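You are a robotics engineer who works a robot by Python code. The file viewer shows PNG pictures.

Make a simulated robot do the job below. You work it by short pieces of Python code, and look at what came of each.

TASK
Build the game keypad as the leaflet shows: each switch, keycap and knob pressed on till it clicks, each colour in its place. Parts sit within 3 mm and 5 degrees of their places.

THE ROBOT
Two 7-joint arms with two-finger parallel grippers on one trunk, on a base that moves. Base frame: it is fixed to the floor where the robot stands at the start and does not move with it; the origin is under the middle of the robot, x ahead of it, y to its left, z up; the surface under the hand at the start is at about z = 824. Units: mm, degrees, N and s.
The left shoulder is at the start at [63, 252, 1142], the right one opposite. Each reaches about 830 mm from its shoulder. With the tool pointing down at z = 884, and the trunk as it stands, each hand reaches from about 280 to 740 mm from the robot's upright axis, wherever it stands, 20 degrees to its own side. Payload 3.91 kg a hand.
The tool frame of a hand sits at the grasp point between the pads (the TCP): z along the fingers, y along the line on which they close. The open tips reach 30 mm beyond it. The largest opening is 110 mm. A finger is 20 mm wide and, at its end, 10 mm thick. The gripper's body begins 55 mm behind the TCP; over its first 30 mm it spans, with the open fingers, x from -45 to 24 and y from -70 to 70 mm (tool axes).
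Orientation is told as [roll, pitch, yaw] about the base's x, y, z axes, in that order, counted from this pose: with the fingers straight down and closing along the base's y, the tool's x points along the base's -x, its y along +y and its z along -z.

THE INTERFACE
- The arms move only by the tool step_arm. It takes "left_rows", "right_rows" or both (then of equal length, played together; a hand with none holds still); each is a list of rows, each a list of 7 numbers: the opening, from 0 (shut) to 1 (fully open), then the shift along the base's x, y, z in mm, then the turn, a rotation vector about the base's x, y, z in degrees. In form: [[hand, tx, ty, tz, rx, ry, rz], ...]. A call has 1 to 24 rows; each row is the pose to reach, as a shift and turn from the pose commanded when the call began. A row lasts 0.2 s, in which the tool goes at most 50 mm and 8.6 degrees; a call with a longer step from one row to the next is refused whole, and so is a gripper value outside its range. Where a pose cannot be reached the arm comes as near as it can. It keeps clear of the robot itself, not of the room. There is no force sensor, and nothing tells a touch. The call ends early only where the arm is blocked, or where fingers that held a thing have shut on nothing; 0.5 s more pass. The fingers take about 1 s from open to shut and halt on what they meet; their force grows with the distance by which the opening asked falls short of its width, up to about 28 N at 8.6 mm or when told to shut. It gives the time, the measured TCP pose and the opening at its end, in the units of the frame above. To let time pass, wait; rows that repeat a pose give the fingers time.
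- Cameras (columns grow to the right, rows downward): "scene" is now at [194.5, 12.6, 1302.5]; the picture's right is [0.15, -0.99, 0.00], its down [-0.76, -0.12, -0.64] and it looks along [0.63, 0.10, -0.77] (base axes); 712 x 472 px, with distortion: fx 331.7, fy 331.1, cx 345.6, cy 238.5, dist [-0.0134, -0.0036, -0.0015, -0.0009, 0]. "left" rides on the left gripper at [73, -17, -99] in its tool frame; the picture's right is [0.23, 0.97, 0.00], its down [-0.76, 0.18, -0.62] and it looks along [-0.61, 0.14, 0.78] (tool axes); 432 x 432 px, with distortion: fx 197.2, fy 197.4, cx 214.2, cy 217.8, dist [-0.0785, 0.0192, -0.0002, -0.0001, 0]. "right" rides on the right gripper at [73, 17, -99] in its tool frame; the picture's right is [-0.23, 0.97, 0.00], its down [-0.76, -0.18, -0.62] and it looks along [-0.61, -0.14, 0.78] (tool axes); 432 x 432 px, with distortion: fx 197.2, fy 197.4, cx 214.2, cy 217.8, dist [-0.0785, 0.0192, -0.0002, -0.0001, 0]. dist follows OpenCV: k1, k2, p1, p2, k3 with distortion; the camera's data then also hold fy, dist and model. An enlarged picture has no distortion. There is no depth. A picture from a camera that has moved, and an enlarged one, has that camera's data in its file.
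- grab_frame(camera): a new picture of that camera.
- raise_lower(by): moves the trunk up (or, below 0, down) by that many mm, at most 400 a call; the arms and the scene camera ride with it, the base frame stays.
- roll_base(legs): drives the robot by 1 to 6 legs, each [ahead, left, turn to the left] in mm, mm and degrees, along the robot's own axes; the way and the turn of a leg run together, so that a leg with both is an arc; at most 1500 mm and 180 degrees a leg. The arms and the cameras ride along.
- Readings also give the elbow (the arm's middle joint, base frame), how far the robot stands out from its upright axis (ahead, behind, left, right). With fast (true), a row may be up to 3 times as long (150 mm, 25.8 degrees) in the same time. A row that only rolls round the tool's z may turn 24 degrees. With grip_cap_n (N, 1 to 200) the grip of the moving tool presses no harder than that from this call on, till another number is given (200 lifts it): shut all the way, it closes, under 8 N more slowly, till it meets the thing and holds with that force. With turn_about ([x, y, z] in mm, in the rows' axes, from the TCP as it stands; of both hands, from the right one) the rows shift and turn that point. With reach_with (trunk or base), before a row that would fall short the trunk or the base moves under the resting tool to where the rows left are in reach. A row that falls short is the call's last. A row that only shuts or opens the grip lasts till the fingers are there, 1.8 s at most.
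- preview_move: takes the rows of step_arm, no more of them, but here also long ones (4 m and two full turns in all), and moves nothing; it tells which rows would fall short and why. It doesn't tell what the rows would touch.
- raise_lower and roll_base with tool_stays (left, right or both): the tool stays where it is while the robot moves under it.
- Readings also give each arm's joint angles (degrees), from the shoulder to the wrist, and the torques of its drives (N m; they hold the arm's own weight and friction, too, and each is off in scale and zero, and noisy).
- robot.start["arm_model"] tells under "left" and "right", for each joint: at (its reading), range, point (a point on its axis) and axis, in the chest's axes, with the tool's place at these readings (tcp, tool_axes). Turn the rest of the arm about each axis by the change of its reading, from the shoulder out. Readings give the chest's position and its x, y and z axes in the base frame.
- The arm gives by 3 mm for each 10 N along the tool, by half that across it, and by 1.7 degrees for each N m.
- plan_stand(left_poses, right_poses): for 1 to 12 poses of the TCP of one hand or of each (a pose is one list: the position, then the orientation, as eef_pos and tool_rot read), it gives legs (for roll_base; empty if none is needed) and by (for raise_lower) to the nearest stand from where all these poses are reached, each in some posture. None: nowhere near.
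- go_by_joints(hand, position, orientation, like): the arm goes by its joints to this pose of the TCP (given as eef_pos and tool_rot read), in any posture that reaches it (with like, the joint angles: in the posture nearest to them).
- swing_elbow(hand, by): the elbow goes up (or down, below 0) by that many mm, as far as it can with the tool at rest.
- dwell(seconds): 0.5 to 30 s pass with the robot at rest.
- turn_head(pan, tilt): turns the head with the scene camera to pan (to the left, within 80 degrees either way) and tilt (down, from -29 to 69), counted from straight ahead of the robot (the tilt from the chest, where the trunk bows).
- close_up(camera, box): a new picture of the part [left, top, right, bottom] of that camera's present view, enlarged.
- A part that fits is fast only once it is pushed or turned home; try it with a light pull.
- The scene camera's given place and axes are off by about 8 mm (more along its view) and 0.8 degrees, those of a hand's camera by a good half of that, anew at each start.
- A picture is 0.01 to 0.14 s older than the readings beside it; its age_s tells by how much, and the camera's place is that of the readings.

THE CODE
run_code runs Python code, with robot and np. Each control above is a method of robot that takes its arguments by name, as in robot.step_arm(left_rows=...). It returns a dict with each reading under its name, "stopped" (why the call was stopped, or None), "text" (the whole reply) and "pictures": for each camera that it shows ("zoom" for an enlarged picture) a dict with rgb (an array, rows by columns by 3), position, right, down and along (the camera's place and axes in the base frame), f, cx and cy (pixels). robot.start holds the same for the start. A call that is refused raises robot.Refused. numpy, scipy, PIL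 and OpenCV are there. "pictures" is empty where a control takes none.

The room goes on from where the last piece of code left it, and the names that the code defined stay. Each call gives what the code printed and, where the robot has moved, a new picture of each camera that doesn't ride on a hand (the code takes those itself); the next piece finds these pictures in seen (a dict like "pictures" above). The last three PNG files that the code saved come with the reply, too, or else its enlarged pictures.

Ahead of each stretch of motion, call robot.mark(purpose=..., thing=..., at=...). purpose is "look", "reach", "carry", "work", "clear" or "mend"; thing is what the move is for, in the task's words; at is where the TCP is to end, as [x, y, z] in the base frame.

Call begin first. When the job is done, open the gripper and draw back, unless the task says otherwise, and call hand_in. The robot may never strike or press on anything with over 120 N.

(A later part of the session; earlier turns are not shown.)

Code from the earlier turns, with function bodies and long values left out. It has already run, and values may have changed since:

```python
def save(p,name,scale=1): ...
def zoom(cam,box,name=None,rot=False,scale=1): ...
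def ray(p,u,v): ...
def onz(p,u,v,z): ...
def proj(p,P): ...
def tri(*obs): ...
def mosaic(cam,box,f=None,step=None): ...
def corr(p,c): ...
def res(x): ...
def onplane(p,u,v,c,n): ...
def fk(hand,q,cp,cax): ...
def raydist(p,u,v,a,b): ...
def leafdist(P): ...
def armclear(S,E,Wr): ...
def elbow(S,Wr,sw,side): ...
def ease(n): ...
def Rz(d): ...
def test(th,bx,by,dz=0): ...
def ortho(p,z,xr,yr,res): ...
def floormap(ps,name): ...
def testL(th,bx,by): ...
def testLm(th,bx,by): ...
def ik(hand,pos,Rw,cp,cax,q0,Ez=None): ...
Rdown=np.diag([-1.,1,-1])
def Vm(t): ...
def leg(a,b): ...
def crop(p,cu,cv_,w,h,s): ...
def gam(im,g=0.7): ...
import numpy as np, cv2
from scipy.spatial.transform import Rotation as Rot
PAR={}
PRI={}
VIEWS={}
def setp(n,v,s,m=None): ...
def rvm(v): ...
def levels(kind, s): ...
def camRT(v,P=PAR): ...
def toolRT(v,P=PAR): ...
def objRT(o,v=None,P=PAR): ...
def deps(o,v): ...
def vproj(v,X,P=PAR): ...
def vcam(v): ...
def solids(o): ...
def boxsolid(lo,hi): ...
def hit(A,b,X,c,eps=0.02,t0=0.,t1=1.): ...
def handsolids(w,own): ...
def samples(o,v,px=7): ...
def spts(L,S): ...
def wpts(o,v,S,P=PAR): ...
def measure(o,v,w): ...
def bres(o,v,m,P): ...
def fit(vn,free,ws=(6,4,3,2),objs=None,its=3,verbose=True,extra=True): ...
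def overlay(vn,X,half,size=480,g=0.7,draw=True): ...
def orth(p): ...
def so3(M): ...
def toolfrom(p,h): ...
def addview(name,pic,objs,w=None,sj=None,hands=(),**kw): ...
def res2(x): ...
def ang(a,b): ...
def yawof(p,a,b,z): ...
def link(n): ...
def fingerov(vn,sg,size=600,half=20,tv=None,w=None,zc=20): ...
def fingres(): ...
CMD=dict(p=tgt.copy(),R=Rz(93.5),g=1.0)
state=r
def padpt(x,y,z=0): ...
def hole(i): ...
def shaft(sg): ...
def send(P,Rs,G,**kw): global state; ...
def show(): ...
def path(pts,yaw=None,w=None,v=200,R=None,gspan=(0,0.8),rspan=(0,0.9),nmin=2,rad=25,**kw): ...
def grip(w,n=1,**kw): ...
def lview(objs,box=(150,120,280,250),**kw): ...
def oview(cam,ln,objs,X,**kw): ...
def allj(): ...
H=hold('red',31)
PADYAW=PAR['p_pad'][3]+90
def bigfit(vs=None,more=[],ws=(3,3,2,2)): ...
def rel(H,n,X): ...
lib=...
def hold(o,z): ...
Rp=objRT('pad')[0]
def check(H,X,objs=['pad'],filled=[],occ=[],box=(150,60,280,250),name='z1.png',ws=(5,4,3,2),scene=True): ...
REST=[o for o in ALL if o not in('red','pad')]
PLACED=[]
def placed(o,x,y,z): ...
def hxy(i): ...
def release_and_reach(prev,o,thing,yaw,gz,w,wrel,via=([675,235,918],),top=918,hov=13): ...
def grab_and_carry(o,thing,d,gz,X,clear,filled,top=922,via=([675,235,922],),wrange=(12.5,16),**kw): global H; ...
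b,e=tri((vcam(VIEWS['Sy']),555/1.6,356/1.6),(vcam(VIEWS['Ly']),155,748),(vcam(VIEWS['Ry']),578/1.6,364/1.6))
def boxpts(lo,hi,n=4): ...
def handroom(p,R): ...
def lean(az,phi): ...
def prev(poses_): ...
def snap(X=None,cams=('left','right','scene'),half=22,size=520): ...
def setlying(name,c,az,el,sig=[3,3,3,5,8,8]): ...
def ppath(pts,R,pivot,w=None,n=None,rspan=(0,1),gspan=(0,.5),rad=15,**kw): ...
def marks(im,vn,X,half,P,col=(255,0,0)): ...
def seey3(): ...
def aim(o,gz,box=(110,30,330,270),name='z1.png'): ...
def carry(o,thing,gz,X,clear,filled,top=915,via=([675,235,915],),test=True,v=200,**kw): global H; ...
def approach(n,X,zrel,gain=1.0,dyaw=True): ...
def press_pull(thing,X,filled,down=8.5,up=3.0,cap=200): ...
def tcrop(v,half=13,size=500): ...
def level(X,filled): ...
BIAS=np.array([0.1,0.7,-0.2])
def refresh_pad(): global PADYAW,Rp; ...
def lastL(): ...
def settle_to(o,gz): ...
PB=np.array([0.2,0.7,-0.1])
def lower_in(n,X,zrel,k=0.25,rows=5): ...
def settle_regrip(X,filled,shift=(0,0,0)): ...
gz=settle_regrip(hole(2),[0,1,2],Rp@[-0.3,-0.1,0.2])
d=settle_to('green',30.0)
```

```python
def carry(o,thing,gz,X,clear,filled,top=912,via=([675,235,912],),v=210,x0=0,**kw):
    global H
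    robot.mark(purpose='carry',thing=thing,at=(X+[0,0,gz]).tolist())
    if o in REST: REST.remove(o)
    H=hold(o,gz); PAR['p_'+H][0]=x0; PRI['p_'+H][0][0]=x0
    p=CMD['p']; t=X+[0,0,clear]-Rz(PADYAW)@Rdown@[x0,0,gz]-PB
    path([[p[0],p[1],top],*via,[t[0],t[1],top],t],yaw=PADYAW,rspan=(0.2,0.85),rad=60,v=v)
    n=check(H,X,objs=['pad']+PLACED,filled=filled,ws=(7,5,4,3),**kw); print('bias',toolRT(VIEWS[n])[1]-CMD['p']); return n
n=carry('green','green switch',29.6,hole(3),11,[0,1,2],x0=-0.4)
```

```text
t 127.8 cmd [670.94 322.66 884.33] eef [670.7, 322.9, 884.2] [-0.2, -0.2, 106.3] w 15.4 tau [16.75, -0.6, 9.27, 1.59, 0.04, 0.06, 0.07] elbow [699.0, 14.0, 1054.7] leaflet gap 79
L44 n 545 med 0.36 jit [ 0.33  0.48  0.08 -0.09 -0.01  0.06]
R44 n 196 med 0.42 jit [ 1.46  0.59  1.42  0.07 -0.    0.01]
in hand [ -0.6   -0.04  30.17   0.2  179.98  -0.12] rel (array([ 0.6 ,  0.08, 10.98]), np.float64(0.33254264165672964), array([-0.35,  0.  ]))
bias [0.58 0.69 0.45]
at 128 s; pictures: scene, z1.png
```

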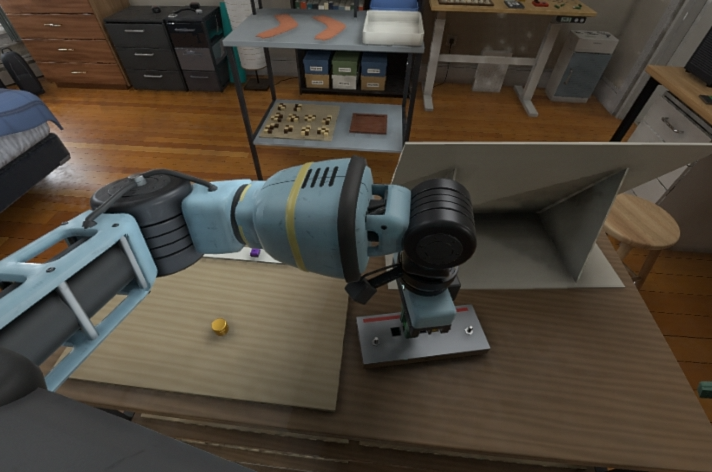

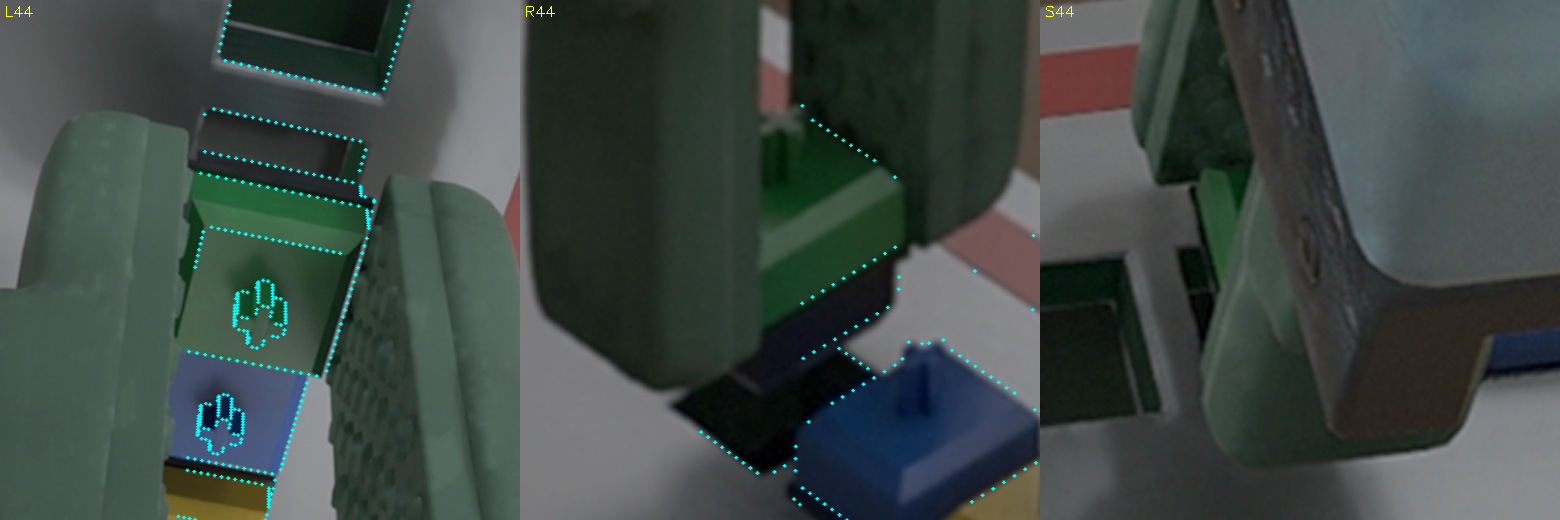

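```python
def insert_switch(n,i,thing):
    X=hole(i); fl=list(range(i+1))
    lower_in(n,X,33.4-PAR['p_'+H][2])
    save(level(X,fl),'z0.png'); e=objRT('pad')[0].T@(objRT(H,VIEWS[lastL()])[1]-X); assert np.linalg.norm(e[:2])<0.9 and PAR['p_tmp'][2]<5,e
    gz=settle_regrip(X,fl); assert PAR['p_tmp'][2]<2.3
    dz=0 if 31.4<gz<32.2 else 31.7-gz
    if dz: send([CMD['p']+[0,0,dz]]*2,[CMD['R']]*2,[CMD['g'],0],grip_cap_n=200); show()
    else: grip(0,grip_cap_n=200)
    press_pull(thing,X,fl,down=10,up=1.3)
insert_switch(n,3,'green switch')
```

```text
shift [-0.34 -0.22 -7.34]
t 129.1 cmd [670.6  322.45 876.99] eef [670.7, 322.9, 877.2] [-0.2, -0.3, 106.3] w 15.4 tau [16.77, -1.85, 8.74, 1.61, 0.02, -0.02, 0.1] elbow [698.7, 16.1, 1049.7] leaflet gap 80
L45 tool over seat [-0.05 -0.34 33.75] part height if centred 3.98 view tilt [-0.11 -0.14]
t 129.7 cmd [670.6  322.45 876.99] eef [671.7, 323.2, 876.8] [0.2, -0.2, 106.2] w 20.1 tau [17.19, -0.85, 9.42, 1.03, 0.02, 0.02, 0.03] elbow [698.7, 16.1, 1049.7] leaflet gap 82
L46 tool over seat [ 0.89 -0.46 33.55] part height if centred 1.93 view tilt [-0.1   0.01]
gz 31.613605380262157
t 130.3 cmd [670.6  322.45 876.99] eef [671.2, 323.1, 877.0] [0.3, -0.3, 106.3] w 13.1 tau [16.65, -1.51, 8.68, 1.63, 0.19, -0.04, 0.11] elbow [698.7, 16.1, 1049.7] leaflet gap 82
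t 131.3 cmd [670.6  322.45 866.99] eef [671.2, 323.2, 875.6] [0.2, -0.2, 106.2] w 13.1 tau [10.67, -1.29, 3.52, -0.33, 0.11, 0.42, 0.09] elbow [698.4, 17.6, 1045.2] leaflet gap 81
L47 tool over seat [-0.01 -0.46 32.42] part height if centred 0.54 view tilt [-0.13  0.04]
t 132.6 cmd [670.6  322.45 878.29] eef [670.5, 323.0, 878.2] [0.0, 0.2, 106.2] w 13.1 tau [19.74, -1.7, 10.71, 1.55, 0.08, -0.15, 0.18] elbow [699.5, 14.0, 1047.0] leaflet gap 80
L48 tool over seat [-0.17 -0.9  32.45] part height if centred 0.35 view tilt [1.06 0.22]
at 133 s; pictures: scene, z0.png, z1.png
```

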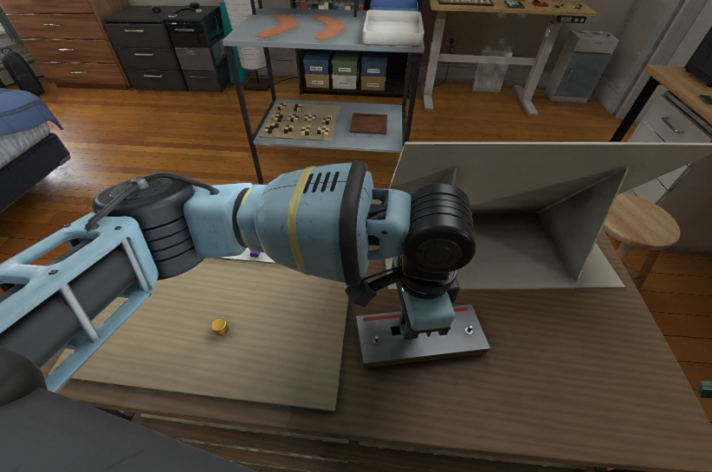

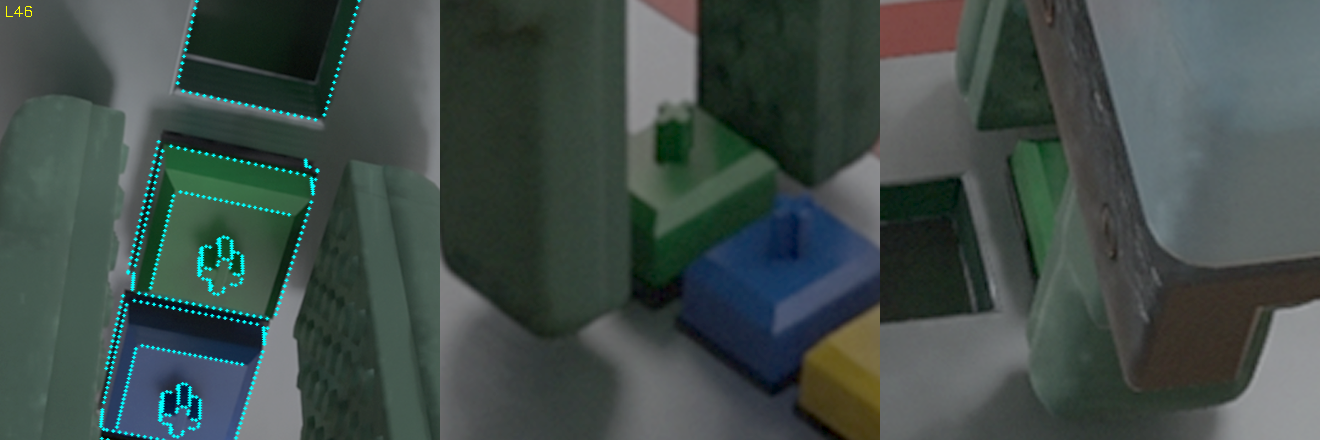

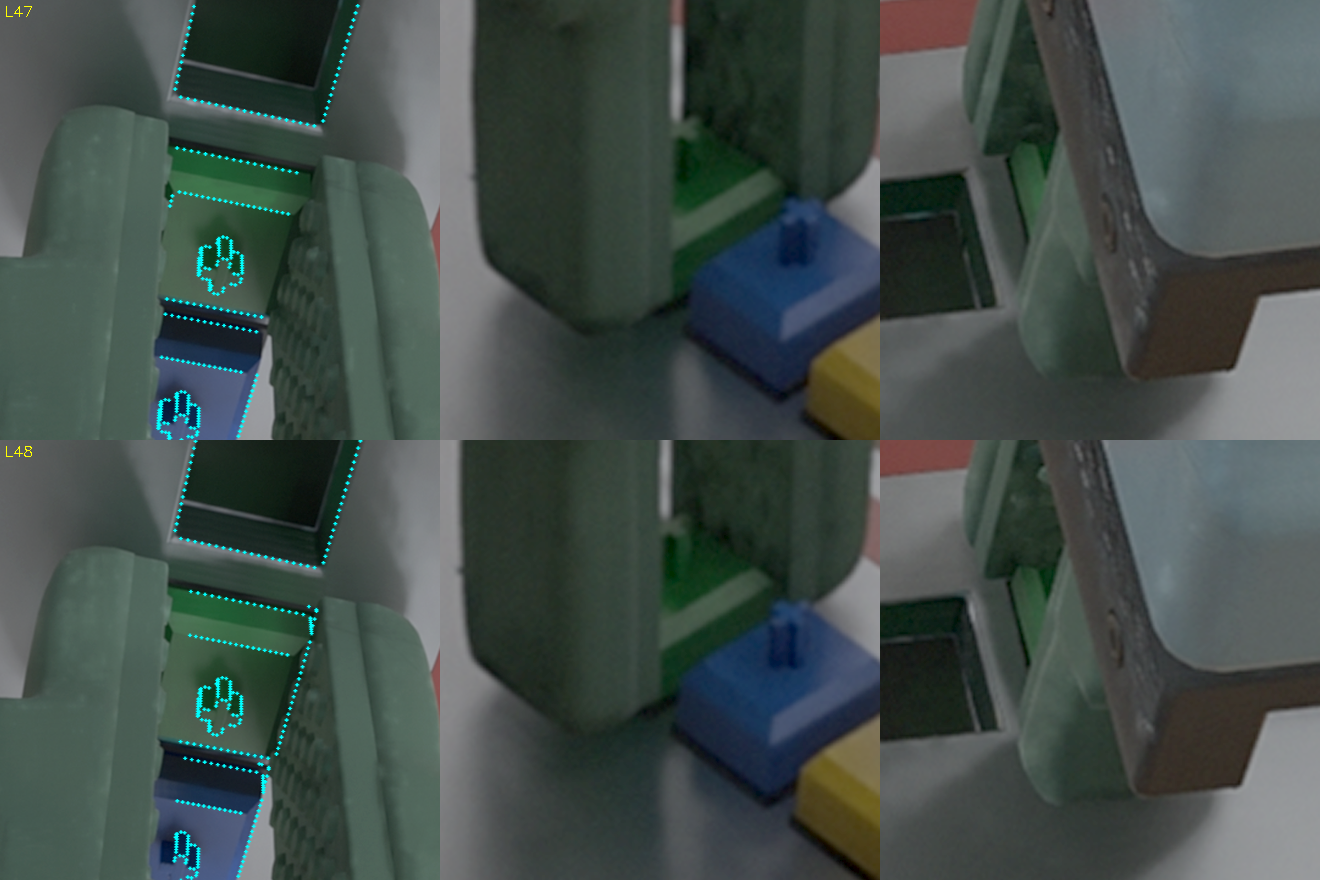

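```python
placed('green',*hxy(3),0.5)
d=release_and_reach('green switch','purple','purple switch',93.5,30.0,26,26,via=([668,228,912],),top=912)
vs=refresh_pad()
assert np.linalg.norm(d[:2])<3
d=settle_to('purple',29.9)
assert -0.45<d[2]<0.9 and np.linalg.norm(d[:2])<1
grip(0,grip_cap_n=7); save(snap(None,('left','scene')),'z2.png')
assert 14.7<state['left_width']<15.8
e=(CMD['R']@Rdown).T@d
n=carry('purple','purple switch',29.9+e[2],hole(4),11,[0,1,2,3],x0=e[0],via=([668,220,912],))
```

```text
t 133.9 cmd [670.6  322.45 875.79] eef [670.6, 322.3, 874.6] [-0.1, -0.2, 106.2] w 26.1 tau [17.08, -1.61, 9.16, 1.11, -0.01, -0.04, 0.05] elbow [700.6, 17.3, 1048.4] leaflet gap 81
t 137.1 cmd [560.48  38.03 886.16] eef [563.1, 36.8, 886.2] [0.1, -0.2, 93.4] w 26.1 tau [15.48, 1.86, 9.07, 0.19, -0.01, -0.02, 0.16] elbow [774.6, -186.1, 1080.9] leaflet gap 198
L49 n 296 med 0.19 jit [ 1.21  0.66 -0.35 -0.1  -0.11  0.01]
to go [ -1.79   0.31 -12.98] tool rot [ 0.12 -0.07 93.46] part yaw 3.386572716751659 bias [ 1.96  0.36 -0.22]
P50r n 398 med 0.30 jit [ 1.43  0.46  1.5  -0.04  0.03 -0.08]
P50s n 628 med 0.28 jit [-0.08  0.16  0.64  0.03 -0.04  0.04]
keypad moved [-0.27 -0.56  0.28  0.03  0.    0.  ]
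t 138.3 cmd [560.07  38.08 873.07] eef [561.5, 38.2, 872.3] [0.1, -0.1, 93.4] w 26.1 tau [15.14, 2.14, 8.8, 0.53, -0.05, 0.01, 0.04] elbow [776.7, -185.9, 1076.5] leaflet gap 198
L51 n 239 med 0.46 jit [-0.17  0.02  1.39  0.17 -0.06 -0.12]
to go [-1.16  0.64 -0.99] tool rot [-0.01 -0.2  93.41] part yaw 3.386572716751659 bias [ 1.66 -0.1   0.78]
Traceback (most recent call last):
  File "code82", line 6, in <module>
    assert -0.45<d[2]<0.9 and np.linalg.norm(d[:2])<1
           ^^^^^^^^^^^^^^^^^^^^^^^^^^^^^^^^^^^^^^^^^^
AssertionError
at 138 s; pictures: scene, z1.png
```

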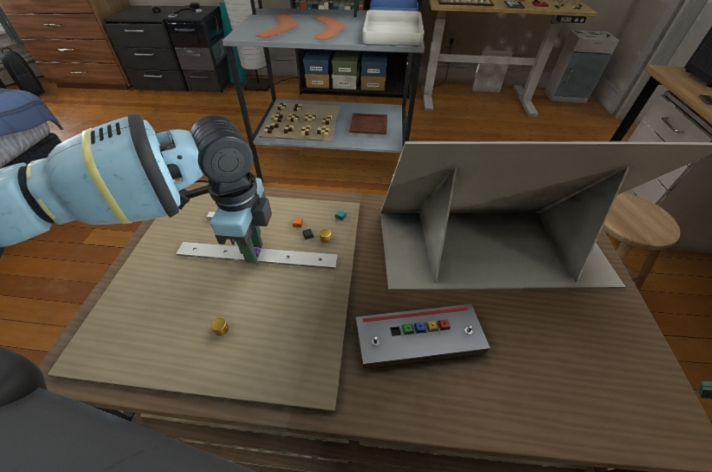

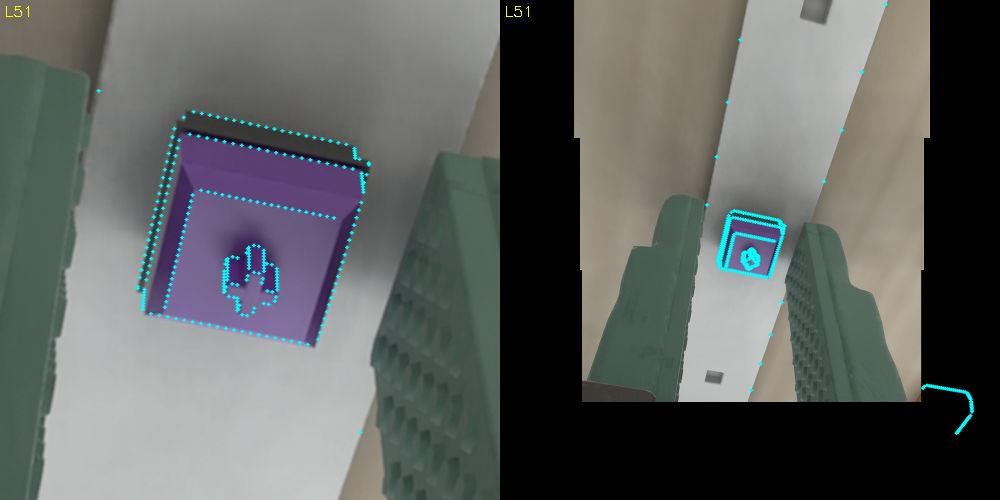

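```python
path([CMD['p']+[-0.9,0.2,-0.6]],nmin=1)
d=aim('purple',29.9,box=(130,20,340,270))
assert -0.6<d[2]<1.5 and np.linalg.norm(d[:2])<1
grip(0,grip_cap_n=7); save(snap(None,('left','scene')),'z2.png')
assert 14.7<state['left_width']<15.8
e=(CMD['R']@Rdown).T@d
n=carry('purple','purple switch',29.9+e[2],hole(4),11,[0,1,2,3],x0=e[0],via=([668,220,912],))
```

```text
t 138.8 cmd [559.17  38.28 872.47] eef [560.7, 39.1, 872.1] [0.1, -0.2, 93.5] w 26.1 tau [16.06, 2.16, 8.95, 0.72, 0.01, -0.13, 0.04] elbow [777.0, -186.0, 1078.6] leaflet gap 196
L52 n 288 med 0.19 jit [-0.5   0.3   0.48 -0.02 -0.11  0.  ]
to go [ 0.1  -0.57  0.1 ] tool rot [ 0.08 -0.07 93.5 ] part yaw 3.386572716751659 bias [1.34 0.98 0.3 ]
t 140.0 cmd [559.17  38.28 872.47] eef [560.6, 39.1, 872.2] [0.1, -0.1, 93.5] w 15.1 tau [15.28, 2.83, 8.98, 0.98, -0.05, -0.1, 0.07] elbow [777.0, -186.0, 1078.6] leaflet gap 197
t 143.0 cmd [675.77 304.76 884.53] eef [676.8, 304.4, 883.1] [0.0, 0.1, 106.0] w 15.1 tau [16.04, -1.67, 8.79, 1.28, -0.09, 0.01, 0.05] elbow [700.5, -3.0, 1046.8] leaflet gap 87
L53 n 482 med 0.44 jit [ 1.23 -0.05 -0.23 -0.09 -0.04  0.05]
R53 n 224 med 0.41 jit [ 0.8  -0.01  1.46  0.02 -0.04 -0.02]
in hand [  0.38   0.03  30.07   0.13 179.99  -0.08] rel (array([ 1.35, -0.01, 10.17]), np.float64(-0.08053402670748255), array([0.02, 0.03]))
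bias [ 1.58  0.91 -0.67]
at 143 s; pictures: scene, z2.png, z1.png
```

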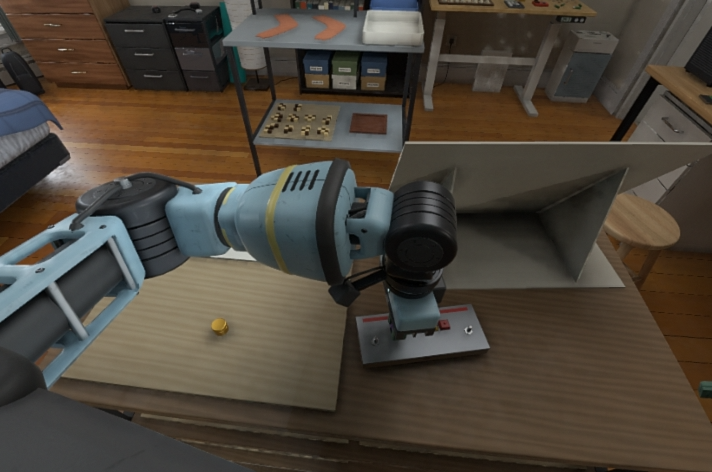

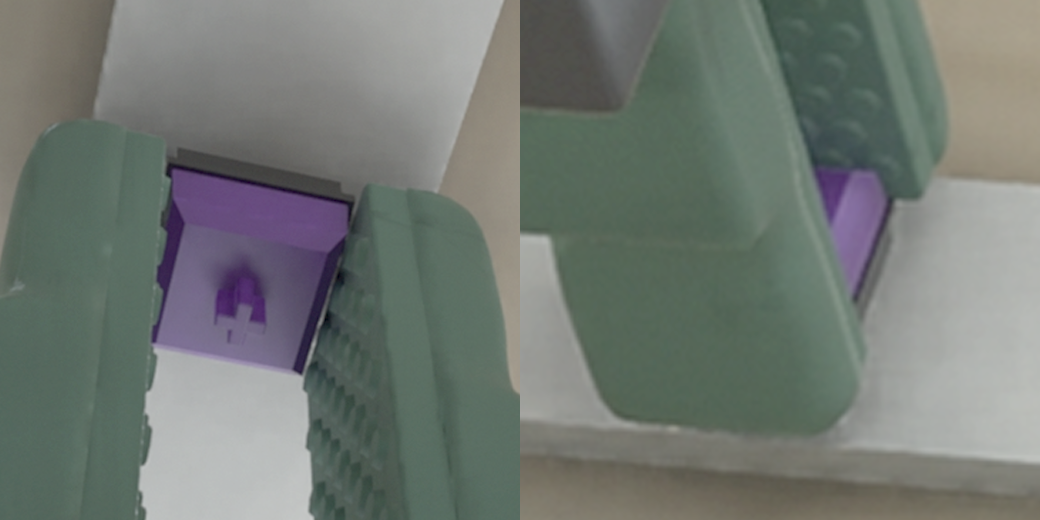

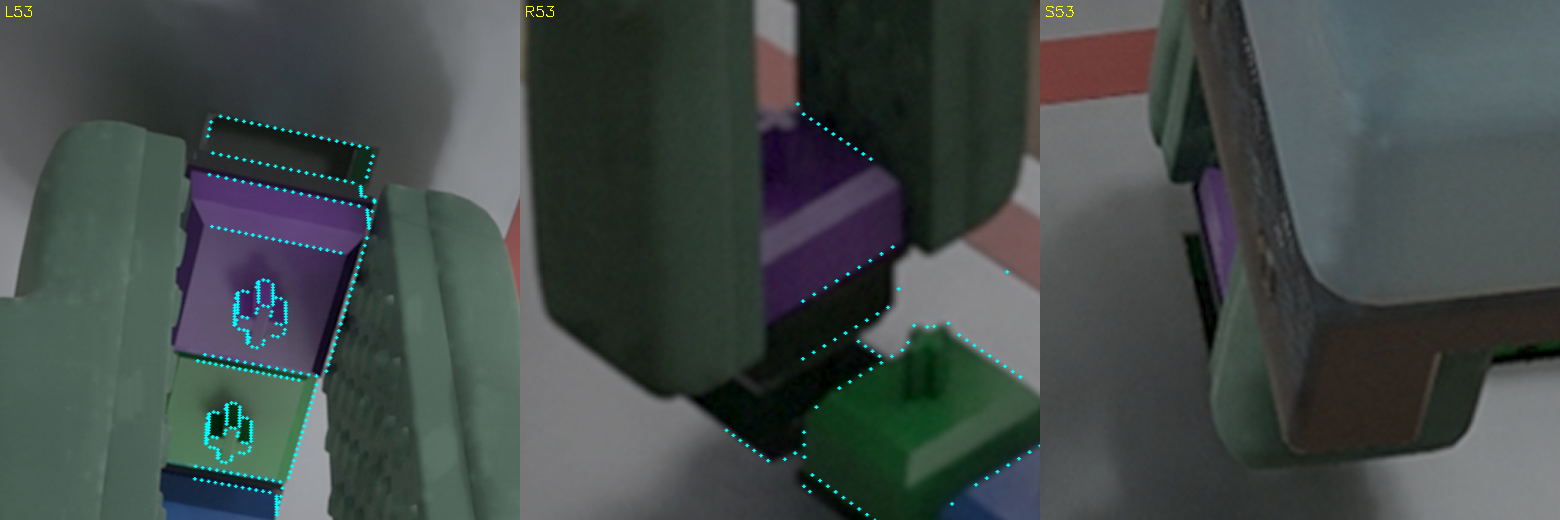

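```python
SB=np.array([0.6,0.65,-0.1])
insert_switch(n,4,'purple switch')
```

```text
shift [-0.56 -0.18 -7.26]
t 144.2 cmd [675.21 304.58 877.27] eef [675.9, 305.1, 876.7] [0.0, 0.1, 106.0] w 15.1 tau [15.93, -0.89, 8.38, 1.26, -0.01, 0.07, 0.05] elbow [701.5, -3.2, 1044.6] leaflet gap 87
L54 tool over seat [ 0.37  0.45 33.93] part height if centred 4.06 view tilt [-0.14  0.06]
t 145.0 cmd [675.21 304.58 877.27] eef [675.6, 304.7, 876.5] [0.0, 0.1, 106.3] w 20.2 tau [16.62, -1.0, 8.81, 1.27, 0.13, -0.05, 0.03] elbow [702.2, -1.6, 1041.3] leaflet gap 88
L55 tool over seat [ 1.    0.25 33.59] part height if centred 1.69 view tilt [-0.1   0.16]
gz 31.894989912710322
t 145.5 cmd [675.21 304.58 877.27] eef [675.2, 304.6, 876.5] [0.1, 0.1, 106.3] w 13.5 tau [16.36, -1.56, 8.62, 1.67, 0.25, 0.04, 0.11] elbow [702.2, -1.6, 1041.3] leaflet gap 88
t 146.5 cmd [675.21 304.58 867.27] eef [676.8, 304.2, 875.2] [0.4, -0.1, 106.3] w 13.5 tau [9.32, -0.96, 2.4, 0.06, 0.22, 0.9, 0.02] elbow [700.9, -2.3, 1048.9] leaflet gap 89
L56 tool over seat [ 0.23  0.18 32.29] part height if centred 0.29 view tilt [-0.03  0.14]
t 147.4 cmd [675.21 304.58 878.57] eef [676.1, 305.2, 878.1] [0.1, 0.0, 106.4] w 13.5 tau [18.84, -1.78, 10.49, 1.68, 0.26, -0.26, 0.1] elbow [699.6, -1.9, 1043.9] leaflet gap 88
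L57 tool over seat [ 0.02 -0.01 32.39] part height if centred 0.33 view tilt [0.37 0.28]
at 147 s; pictures: scene, z0.png, z1.png
```

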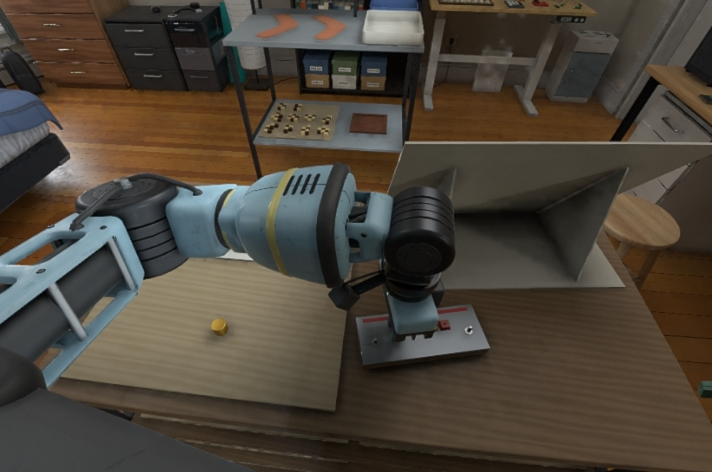

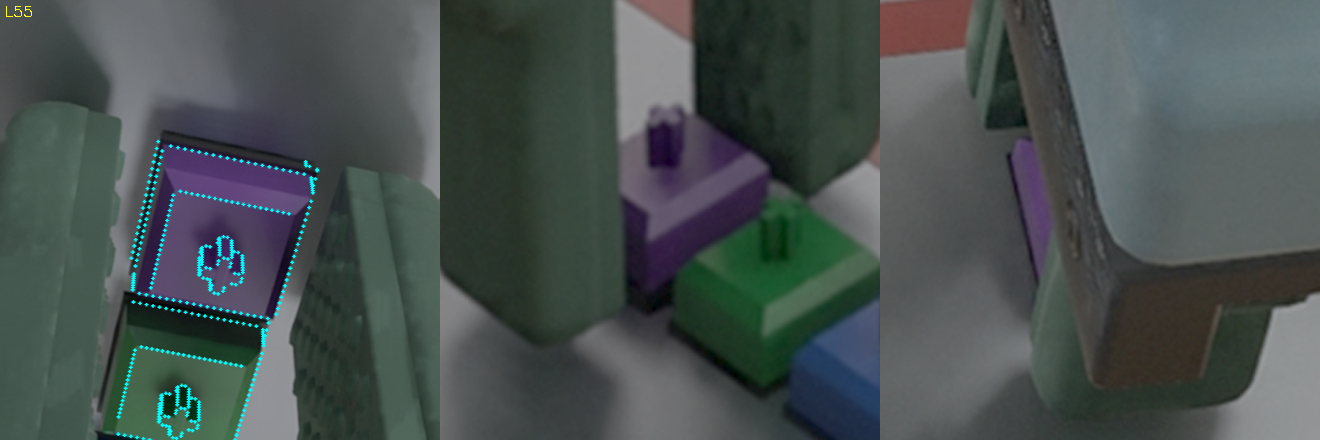

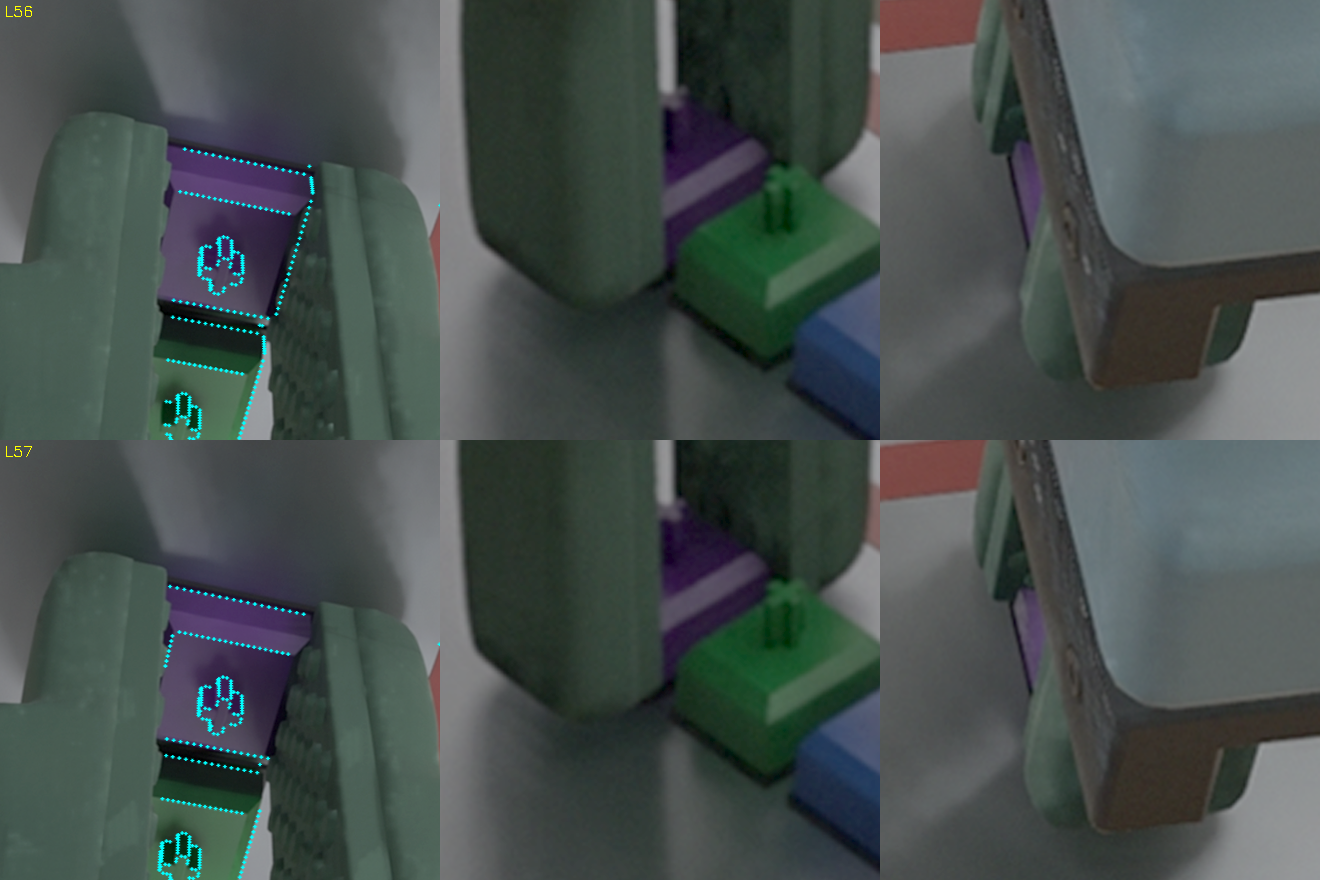

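```python
placed('purple',*hxy(4),0.5)
def release_and_reach(prev_,o,thing,yaw,gp,w,wrel,via=([668,228,918],),top=918,hov=14,drop=2.5):
    p=CMD['p'].copy()
    robot.mark(purpose='clear',thing=prev_,at=[float(p[0]),float(p[1]),top])
    send([p-[0,0,drop],p-[0,0,drop]],[CMD['R']]*2,[0,wrel/110]); show()
    g=objRT(o)[1]-Rz(yaw)@Rdown@gp
    robot.mark(purpose='reach',thing=thing,at=g.tolist())
    t=g-BIAS
    path([[p[0],p[1],top],*via,[t[0],t[1],top-8],t+[0,0,hov]],yaw=yaw,w=w,rspan=(0.25,0.85),gspan=(0.2,0.7),rad=50,v=230)
    return aim(o,gp)
def aim(o,gp,box=(90,20,340,270),name='z1.png'):
    n=lview(REST,box=box); fit([n],['j_'+n],ws=(20,12,8,4,3),verbose=False); fit([n],['j_'+n],ws=(3,2))
    Rt,tt=toolRT(VIEWS[n]); d=objRT(o)[1]-(tt+Rt@gp); e=Rot.from_matrix(Rt@Rdown).as_euler('xyz',degrees=True)
    print('to go',d,'tool rot',e,'part yaw',PAR['p_'+o][3],'bias',tt-CMD['p'])
    save(np.hstack([overlay(n,objRT(o)[1]+[0,0,4],20,500),overlay(n,objRT(o)[1]+[0,0,4],70,500)]),name); return d
def settle_to(o,gp):
    Rt,tt=toolRT(VIEWS[lastL()]); b=0.3*(tt-CMD['p'])+0.7*BIAS
    path([objRT(o)[1]-Rt@gp-b],nmin=4)
    return aim(o,gp)
BIAS=np.array([0.4,0.6,-0.1]); GC=np.array([-2,0,31.2])
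d=release_and_reach('purple switch','orange','orange keycap',93.3,GC,27,27,via=([655,205,915],),top=915)
vs=refresh_pad()
fit(vs,['p_'+o for o in PLACED],ws=(3,2)); 
for o in PLACED: print(o,PAR['p_'+o]-PRI['p_'+o][0]); PAR['p_'+o]=PRI['p_'+o][0].copy()
save(np.hstack([overlay(v,hole(2),55,700,draw=False) for v in vs]),'z2.png')
```

```text
t 148.2 cmd [675.21 304.58 876.07] eef [676.9, 304.6, 876.1] [0.1, 0.0, 106.4] w 27.2 tau [16.31, -0.3, 8.56, 1.5, 0.02, 0.02, 0.06] elbow [698.3, -3.5, 1050.4] leaflet gap 88
t 151.2 cmd [465.94  91.68 877.95] eef [465.9, 92.2, 876.8] [-0.1, -0.2, 93.3] w 27.2 tau [19.93, 1.31, 8.05, 1.42, -0.07, 0.0, 0.14] elbow [714.2, -91.4, 1075.3] leaflet gap 150
L58 n 164 med 0.25 jit [-0.68 -0.89  0.06 -0.15  0.17  0.01]
to go [ -0.13  -0.64 -13.53] tool rot [ 0.05 -0.06 93.26] part yaw 3.386430033036375 bias [ 0.56  1.2  -0.57]
P59r n 402 med 0.36 jit [ 2.6  -0.01 -0.3   0.09 -0.03 -0.07]
P59s n 641 med 0.31 jit [ 0.05 -1.    0.03  0.08  0.    0.  ]
keypad moved [ 0.64 -0.75  0.05  0.41  0.    0.  ]
P59r n 129 med 0.41 jit [ 2.6  -0.01 -0.3   0.09 -0.03 -0.07]
P59s n 241 med 0.14 jit [ 0.05 -1.    0.03  0.08  0.    0.  ]
red_p [ 0.1   0.09 -0.04  0.08 -0.    0.  ]
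yellow_p [ 0.14  0.01  0.02 -0.1  -0.    0.  ]
blue_p [ 0.08  0.02 -0.06 -0.36 -0.    0.  ]
green_p [ 0.08 -0.02 -0.07 -0.11 -0.    0.  ]
purple_p [ 0.01 -0.02 -0.2   0.    0.    0.  ]
at 151 s; pictures: scene, z1.png, z2.png
```

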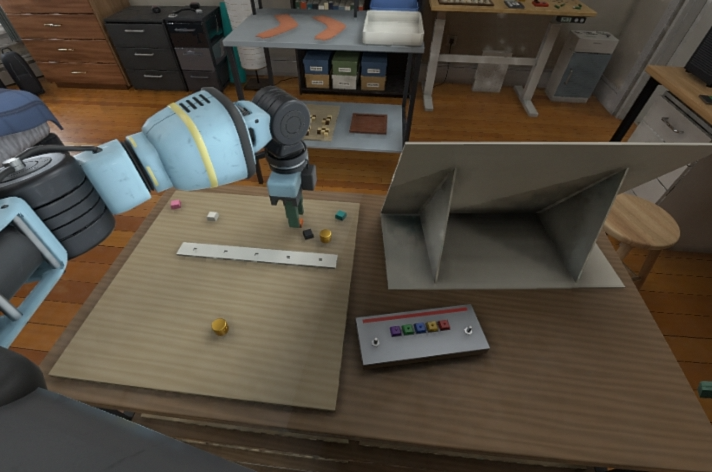

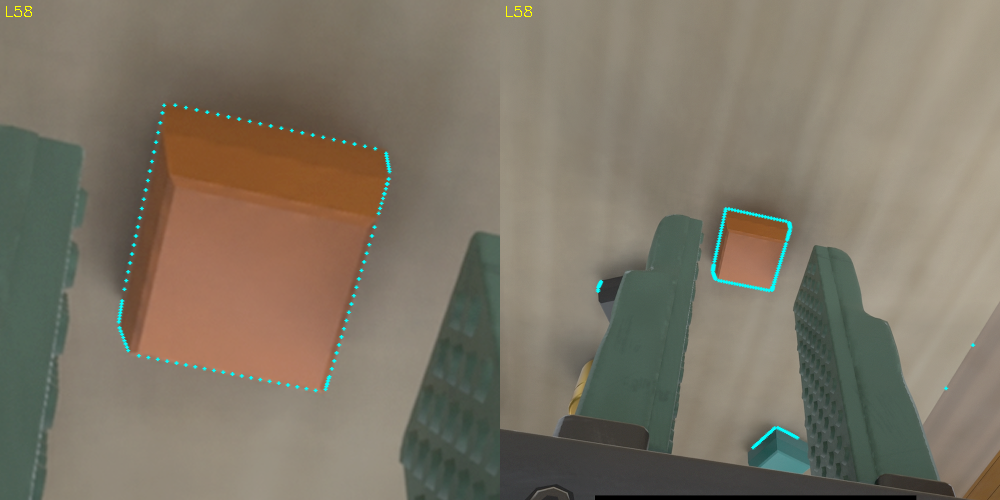

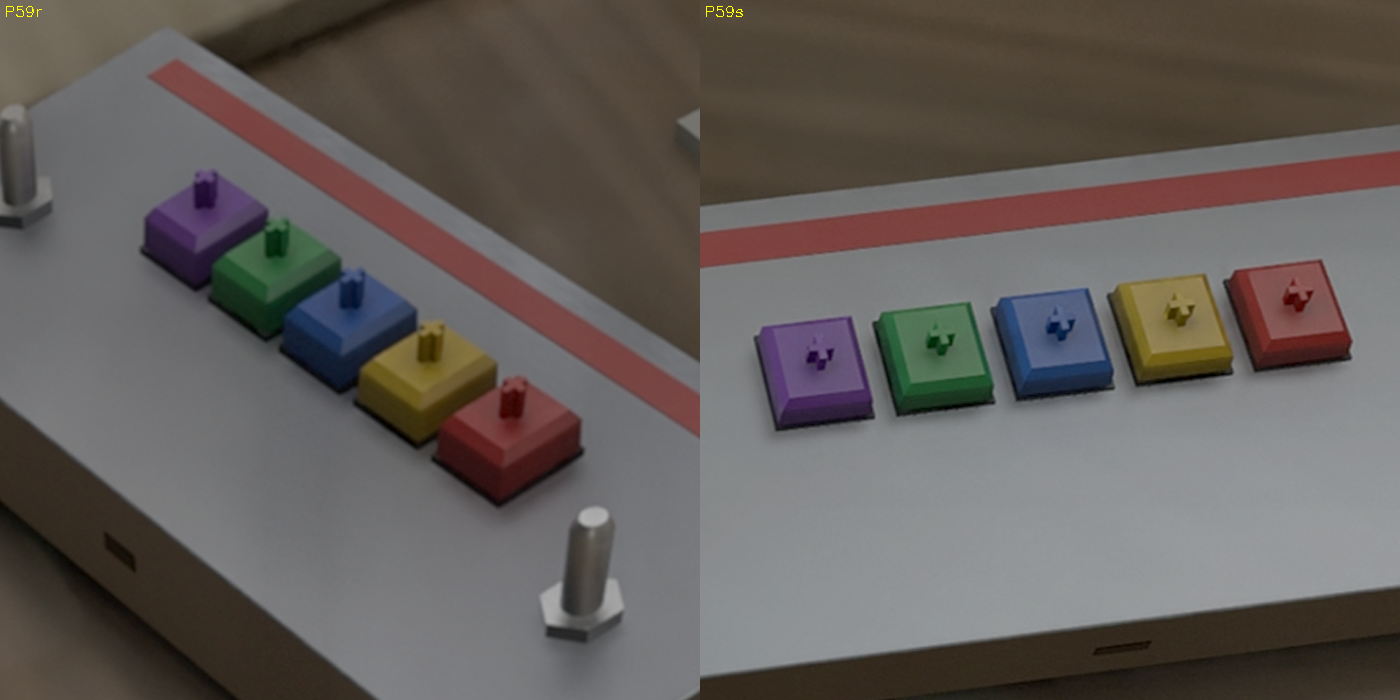

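```python
d=settle_to('orange',GC)
assert abs(d[2])<1 and np.linalg.norm(d[:2])<1.3
grip(0,grip_cap_n=7.5); save(snap(None,('left','scene')),'z2.png')
```

```text
t 152.3 cmd [465.92  91.46 864.09] eef [466.0, 89.9, 863.6] [-0.1, -0.2, 93.3] w 27.2 tau [18.95, 0.72, 8.28, 0.66, -0.01, -0.06, 0.11] elbow [717.3, -90.6, 1068.8] leaflet gap 148
L60 n 135 med 0.30 jit [ 0.37 -0.59 -0.12  0.01  0.17  0.04]
to go [-0.35  0.86  0.19] tool rot [ 0.14 -0.24 93.37] part yaw 3.386430033036375 bias [ 0.85 -0.18 -0.44]
t 153.5 cmd [465.92  91.46 864.09] eef [465.9, 90.0, 863.6] [-0.1, -0.2, 93.3] w 17.8 tau [19.92, 1.22, 8.18, 0.9, 0.03, -0.06, 0.07] elbow [717.3, -90.6, 1068.8] leaflet gap 148
at 154 s; pictures: scene, z1.png, z2.png
```

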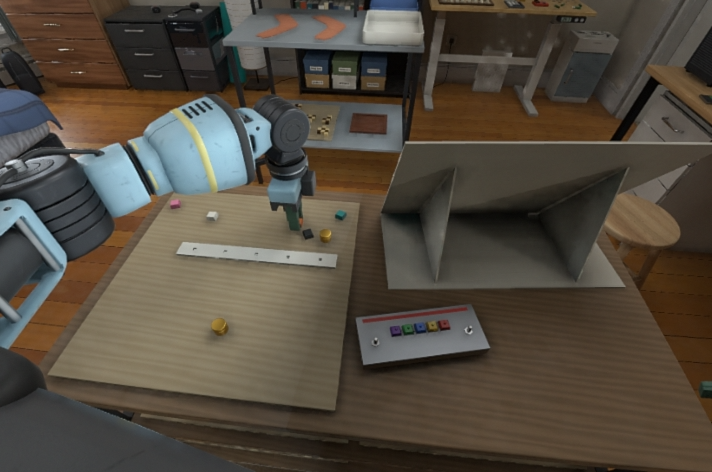

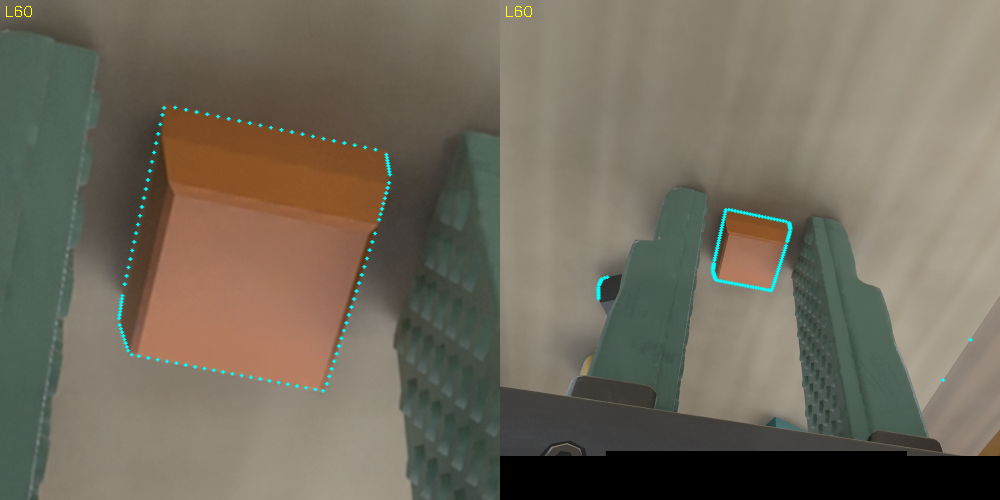

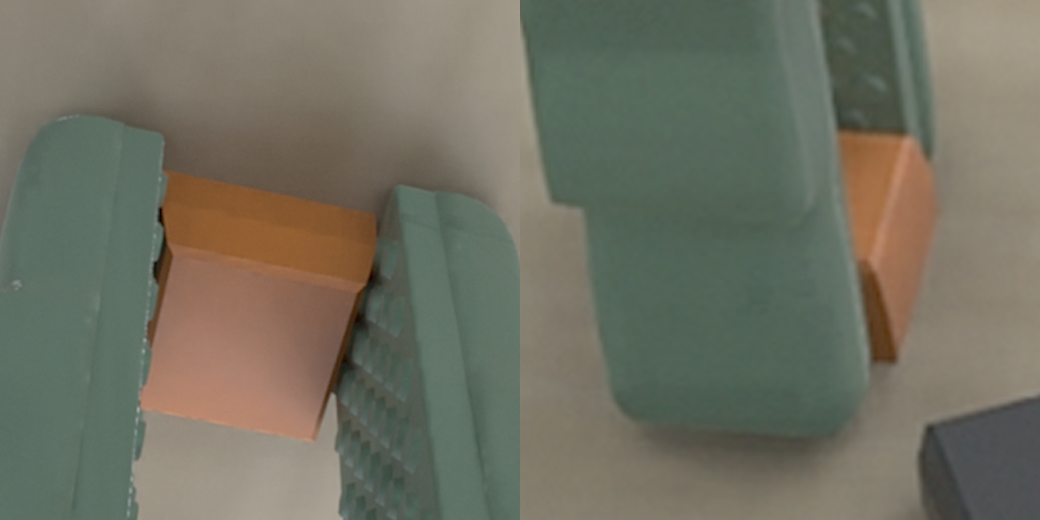

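```python
lib=lib.replace("w/2+0.2","w/2+0.45").replace("-w/2-0.2","-w/2-0.45").replace("eps=-0.05 if own else -1.2","eps=-0.05 if own else -0.5"); exec(lib)
F5=[0,1,2,3,4]; PB=np.array([0.5,0.65,-0.1])
e=(CMD['R']@Rdown).T@d+GC
n=carry('orange','orange keycap',e[2],hole(0),15,F5,x0=e[0],via=([665,205,915],),top=915,box=(140,30,300,262))
```

```text
t 157.2 cmd [655.4  373.73 889.74] eef [654.7, 375.2, 890.8] [0.1, 0.0, 106.6] w 17.8 tau [17.5, -1.66, 8.62, 1.05, -0.04, 0.05, 0.13] elbow [697.1, 69.8, 1057.7] leaflet gap 64
L61 n 1050 med 0.38 jit [ 0.24 -1.11 -0.11 -0.04 -0.16  0.05]
R61 n 112 med 0.08 jit [ 0.77 -0.71 -0.61  0.07 -0.02 -0.05]
in hand [ -2.66  -0.04  30.88  -0.12 180.01   0.08] rel (array([ 0.39, -0.  , 15.76]), np.float64(-0.3439034527434188), array([-0.2 ,  0.09]))
bias [0.65 0.97 0.53]
at 157 s; pictures: scene, z1.png
```

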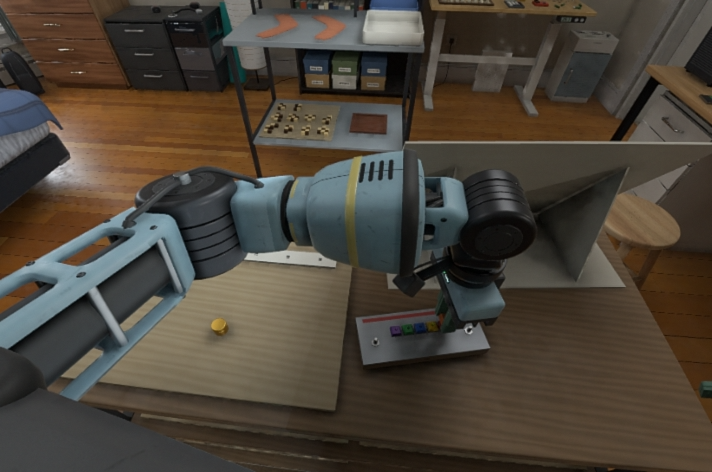

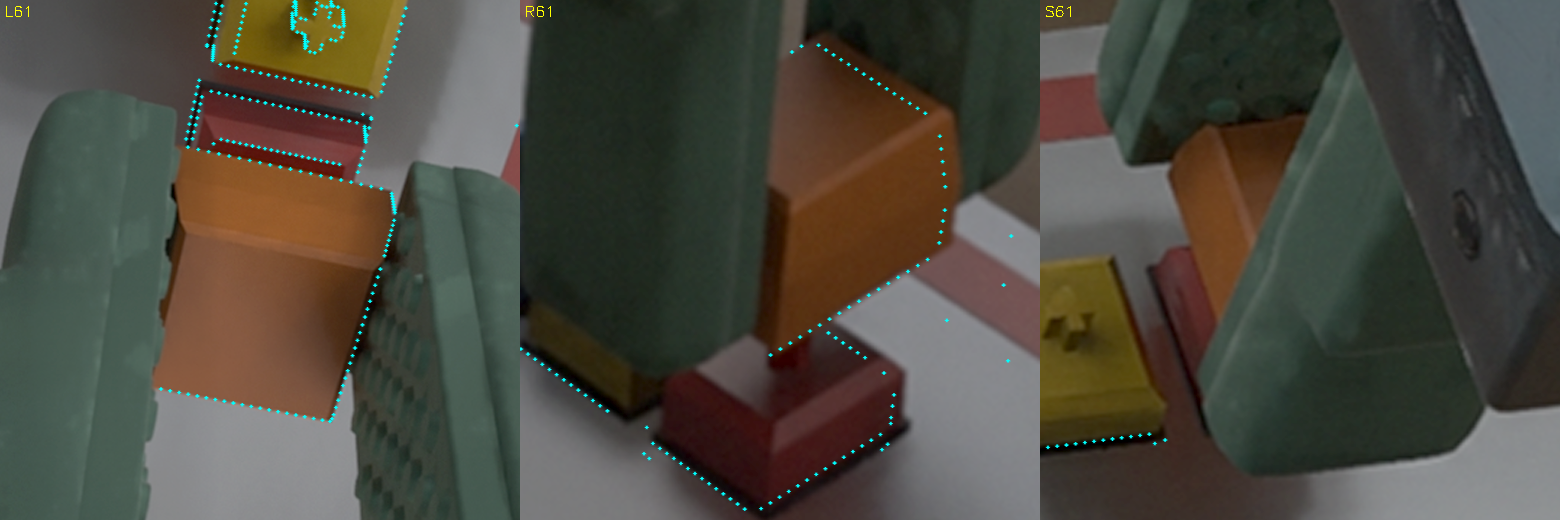

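```python
def like(vn,ref):
    v=VIEWS[vn]; PAR['j_'+vn][:]=0; R0_,t0_=camRT(v); R1_,t1_=camRT(VIEWS[ref]); Rj=R1_@R0_.T
    PAR['j_'+vn][3:]=Rot.from_matrix(Rj).as_rotvec(degrees=True); PAR['j_'+vn][:3]=t1_-(v['piv']+Rj@(t0_-v['piv']))
    PRI['j_'+vn]=(PAR['j_'+vn].copy(),np.array([1,1,1,.1,.1,.1]))
def lastP(c): return [k for k in VIEWS if k[0]=='P' and k[-1]==c][-1]
def score(vn,objs):
    s=0
    for o in objs:
        m=measure(o,VIEWS[vn],3)
        if m is not None: s+=np.exp(-0.5*(bres(o,VIEWS[vn],m,PAR)/0.8)**2).sum()
    return s
def bestfit(vn,objs,ws=(5,4,3,2),step=1.2):
    j0=PAR['j_'+vn].copy(); R=camRT(VIEWS[vn])[0]; out=[]
    for a,b in[(0,0),(1,0),(-1,0),(0,1),(0,-1)]:
        PAR['j_'+vn]=j0.copy(); PAR['j_'+vn][:3]+=step*(a*R[:,0]+b*R[:,1])
        fit([vn],['j_'+vn],objs=objs,ws=ws,verbose=False); out.append((score(vn,objs),PAR['j_'+vn].copy()))
    PAR['j_'+vn]=max(out,key=lambda x:x[0])[1]; print(vn,'scores',[int(o[0]) for o in out])
def check(H,X,objs=['pad'],filled=[],box=(140,30,300,262),name='z1.png',ws=(5,4,3,2),scene=False):
    n=lview([H]+objs,box=box,filled=filled); fit([n],['j_'+n],objs=['pad'],ws=(22,12),verbose=False); bestfit(n,objs,ws=(7,4,3),step=0.8)
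    m=oview('right',n,[H]+objs,X,filled=filled,box=[205,20,325,120]); like(m,lastP('r')); bestfit(m,objs); vs=[n,m]
    fit([n],['p_'+H],objs=[H],ws=ws,verbose=False) if False else None
    fit(vs,['p_'+H],objs=[H],ws=ws,verbose=False); fit(vs,['p_'+H,'j_'+n,'j_'+m],ws=(3,2))
    print('in hand',PAR['p_'+H],'rel',rel(H,n,X))
    c=objRT(H,VIEWS[n])[1]; save(np.hstack([overlay(v,c,24,640) for v in vs]),name); return n
n=check(H,hole(0),objs=['pad']+PLACED,filled=F5)
```

```text
L62 scores [758, 726, 491, 396, 757]
R62 scores [186, 186, 186, 186, 186]
L62 n 1057 med 0.38 jit [ 0.26 -1.11 -0.11 -0.05 -0.13  0.05]
R62 n 262 med 0.40 jit [ 2.78 -0.07  0.43  0.17 -0.08 -0.12]
in hand [ -2.65  -0.05  30.85  -0.11 180.01   0.07] rel (array([ 0.41, -0.02, 15.79]), np.float64(-0.32852028910620845), array([-0.18,  0.09]))
at 157 s; pictures: z1.png
```

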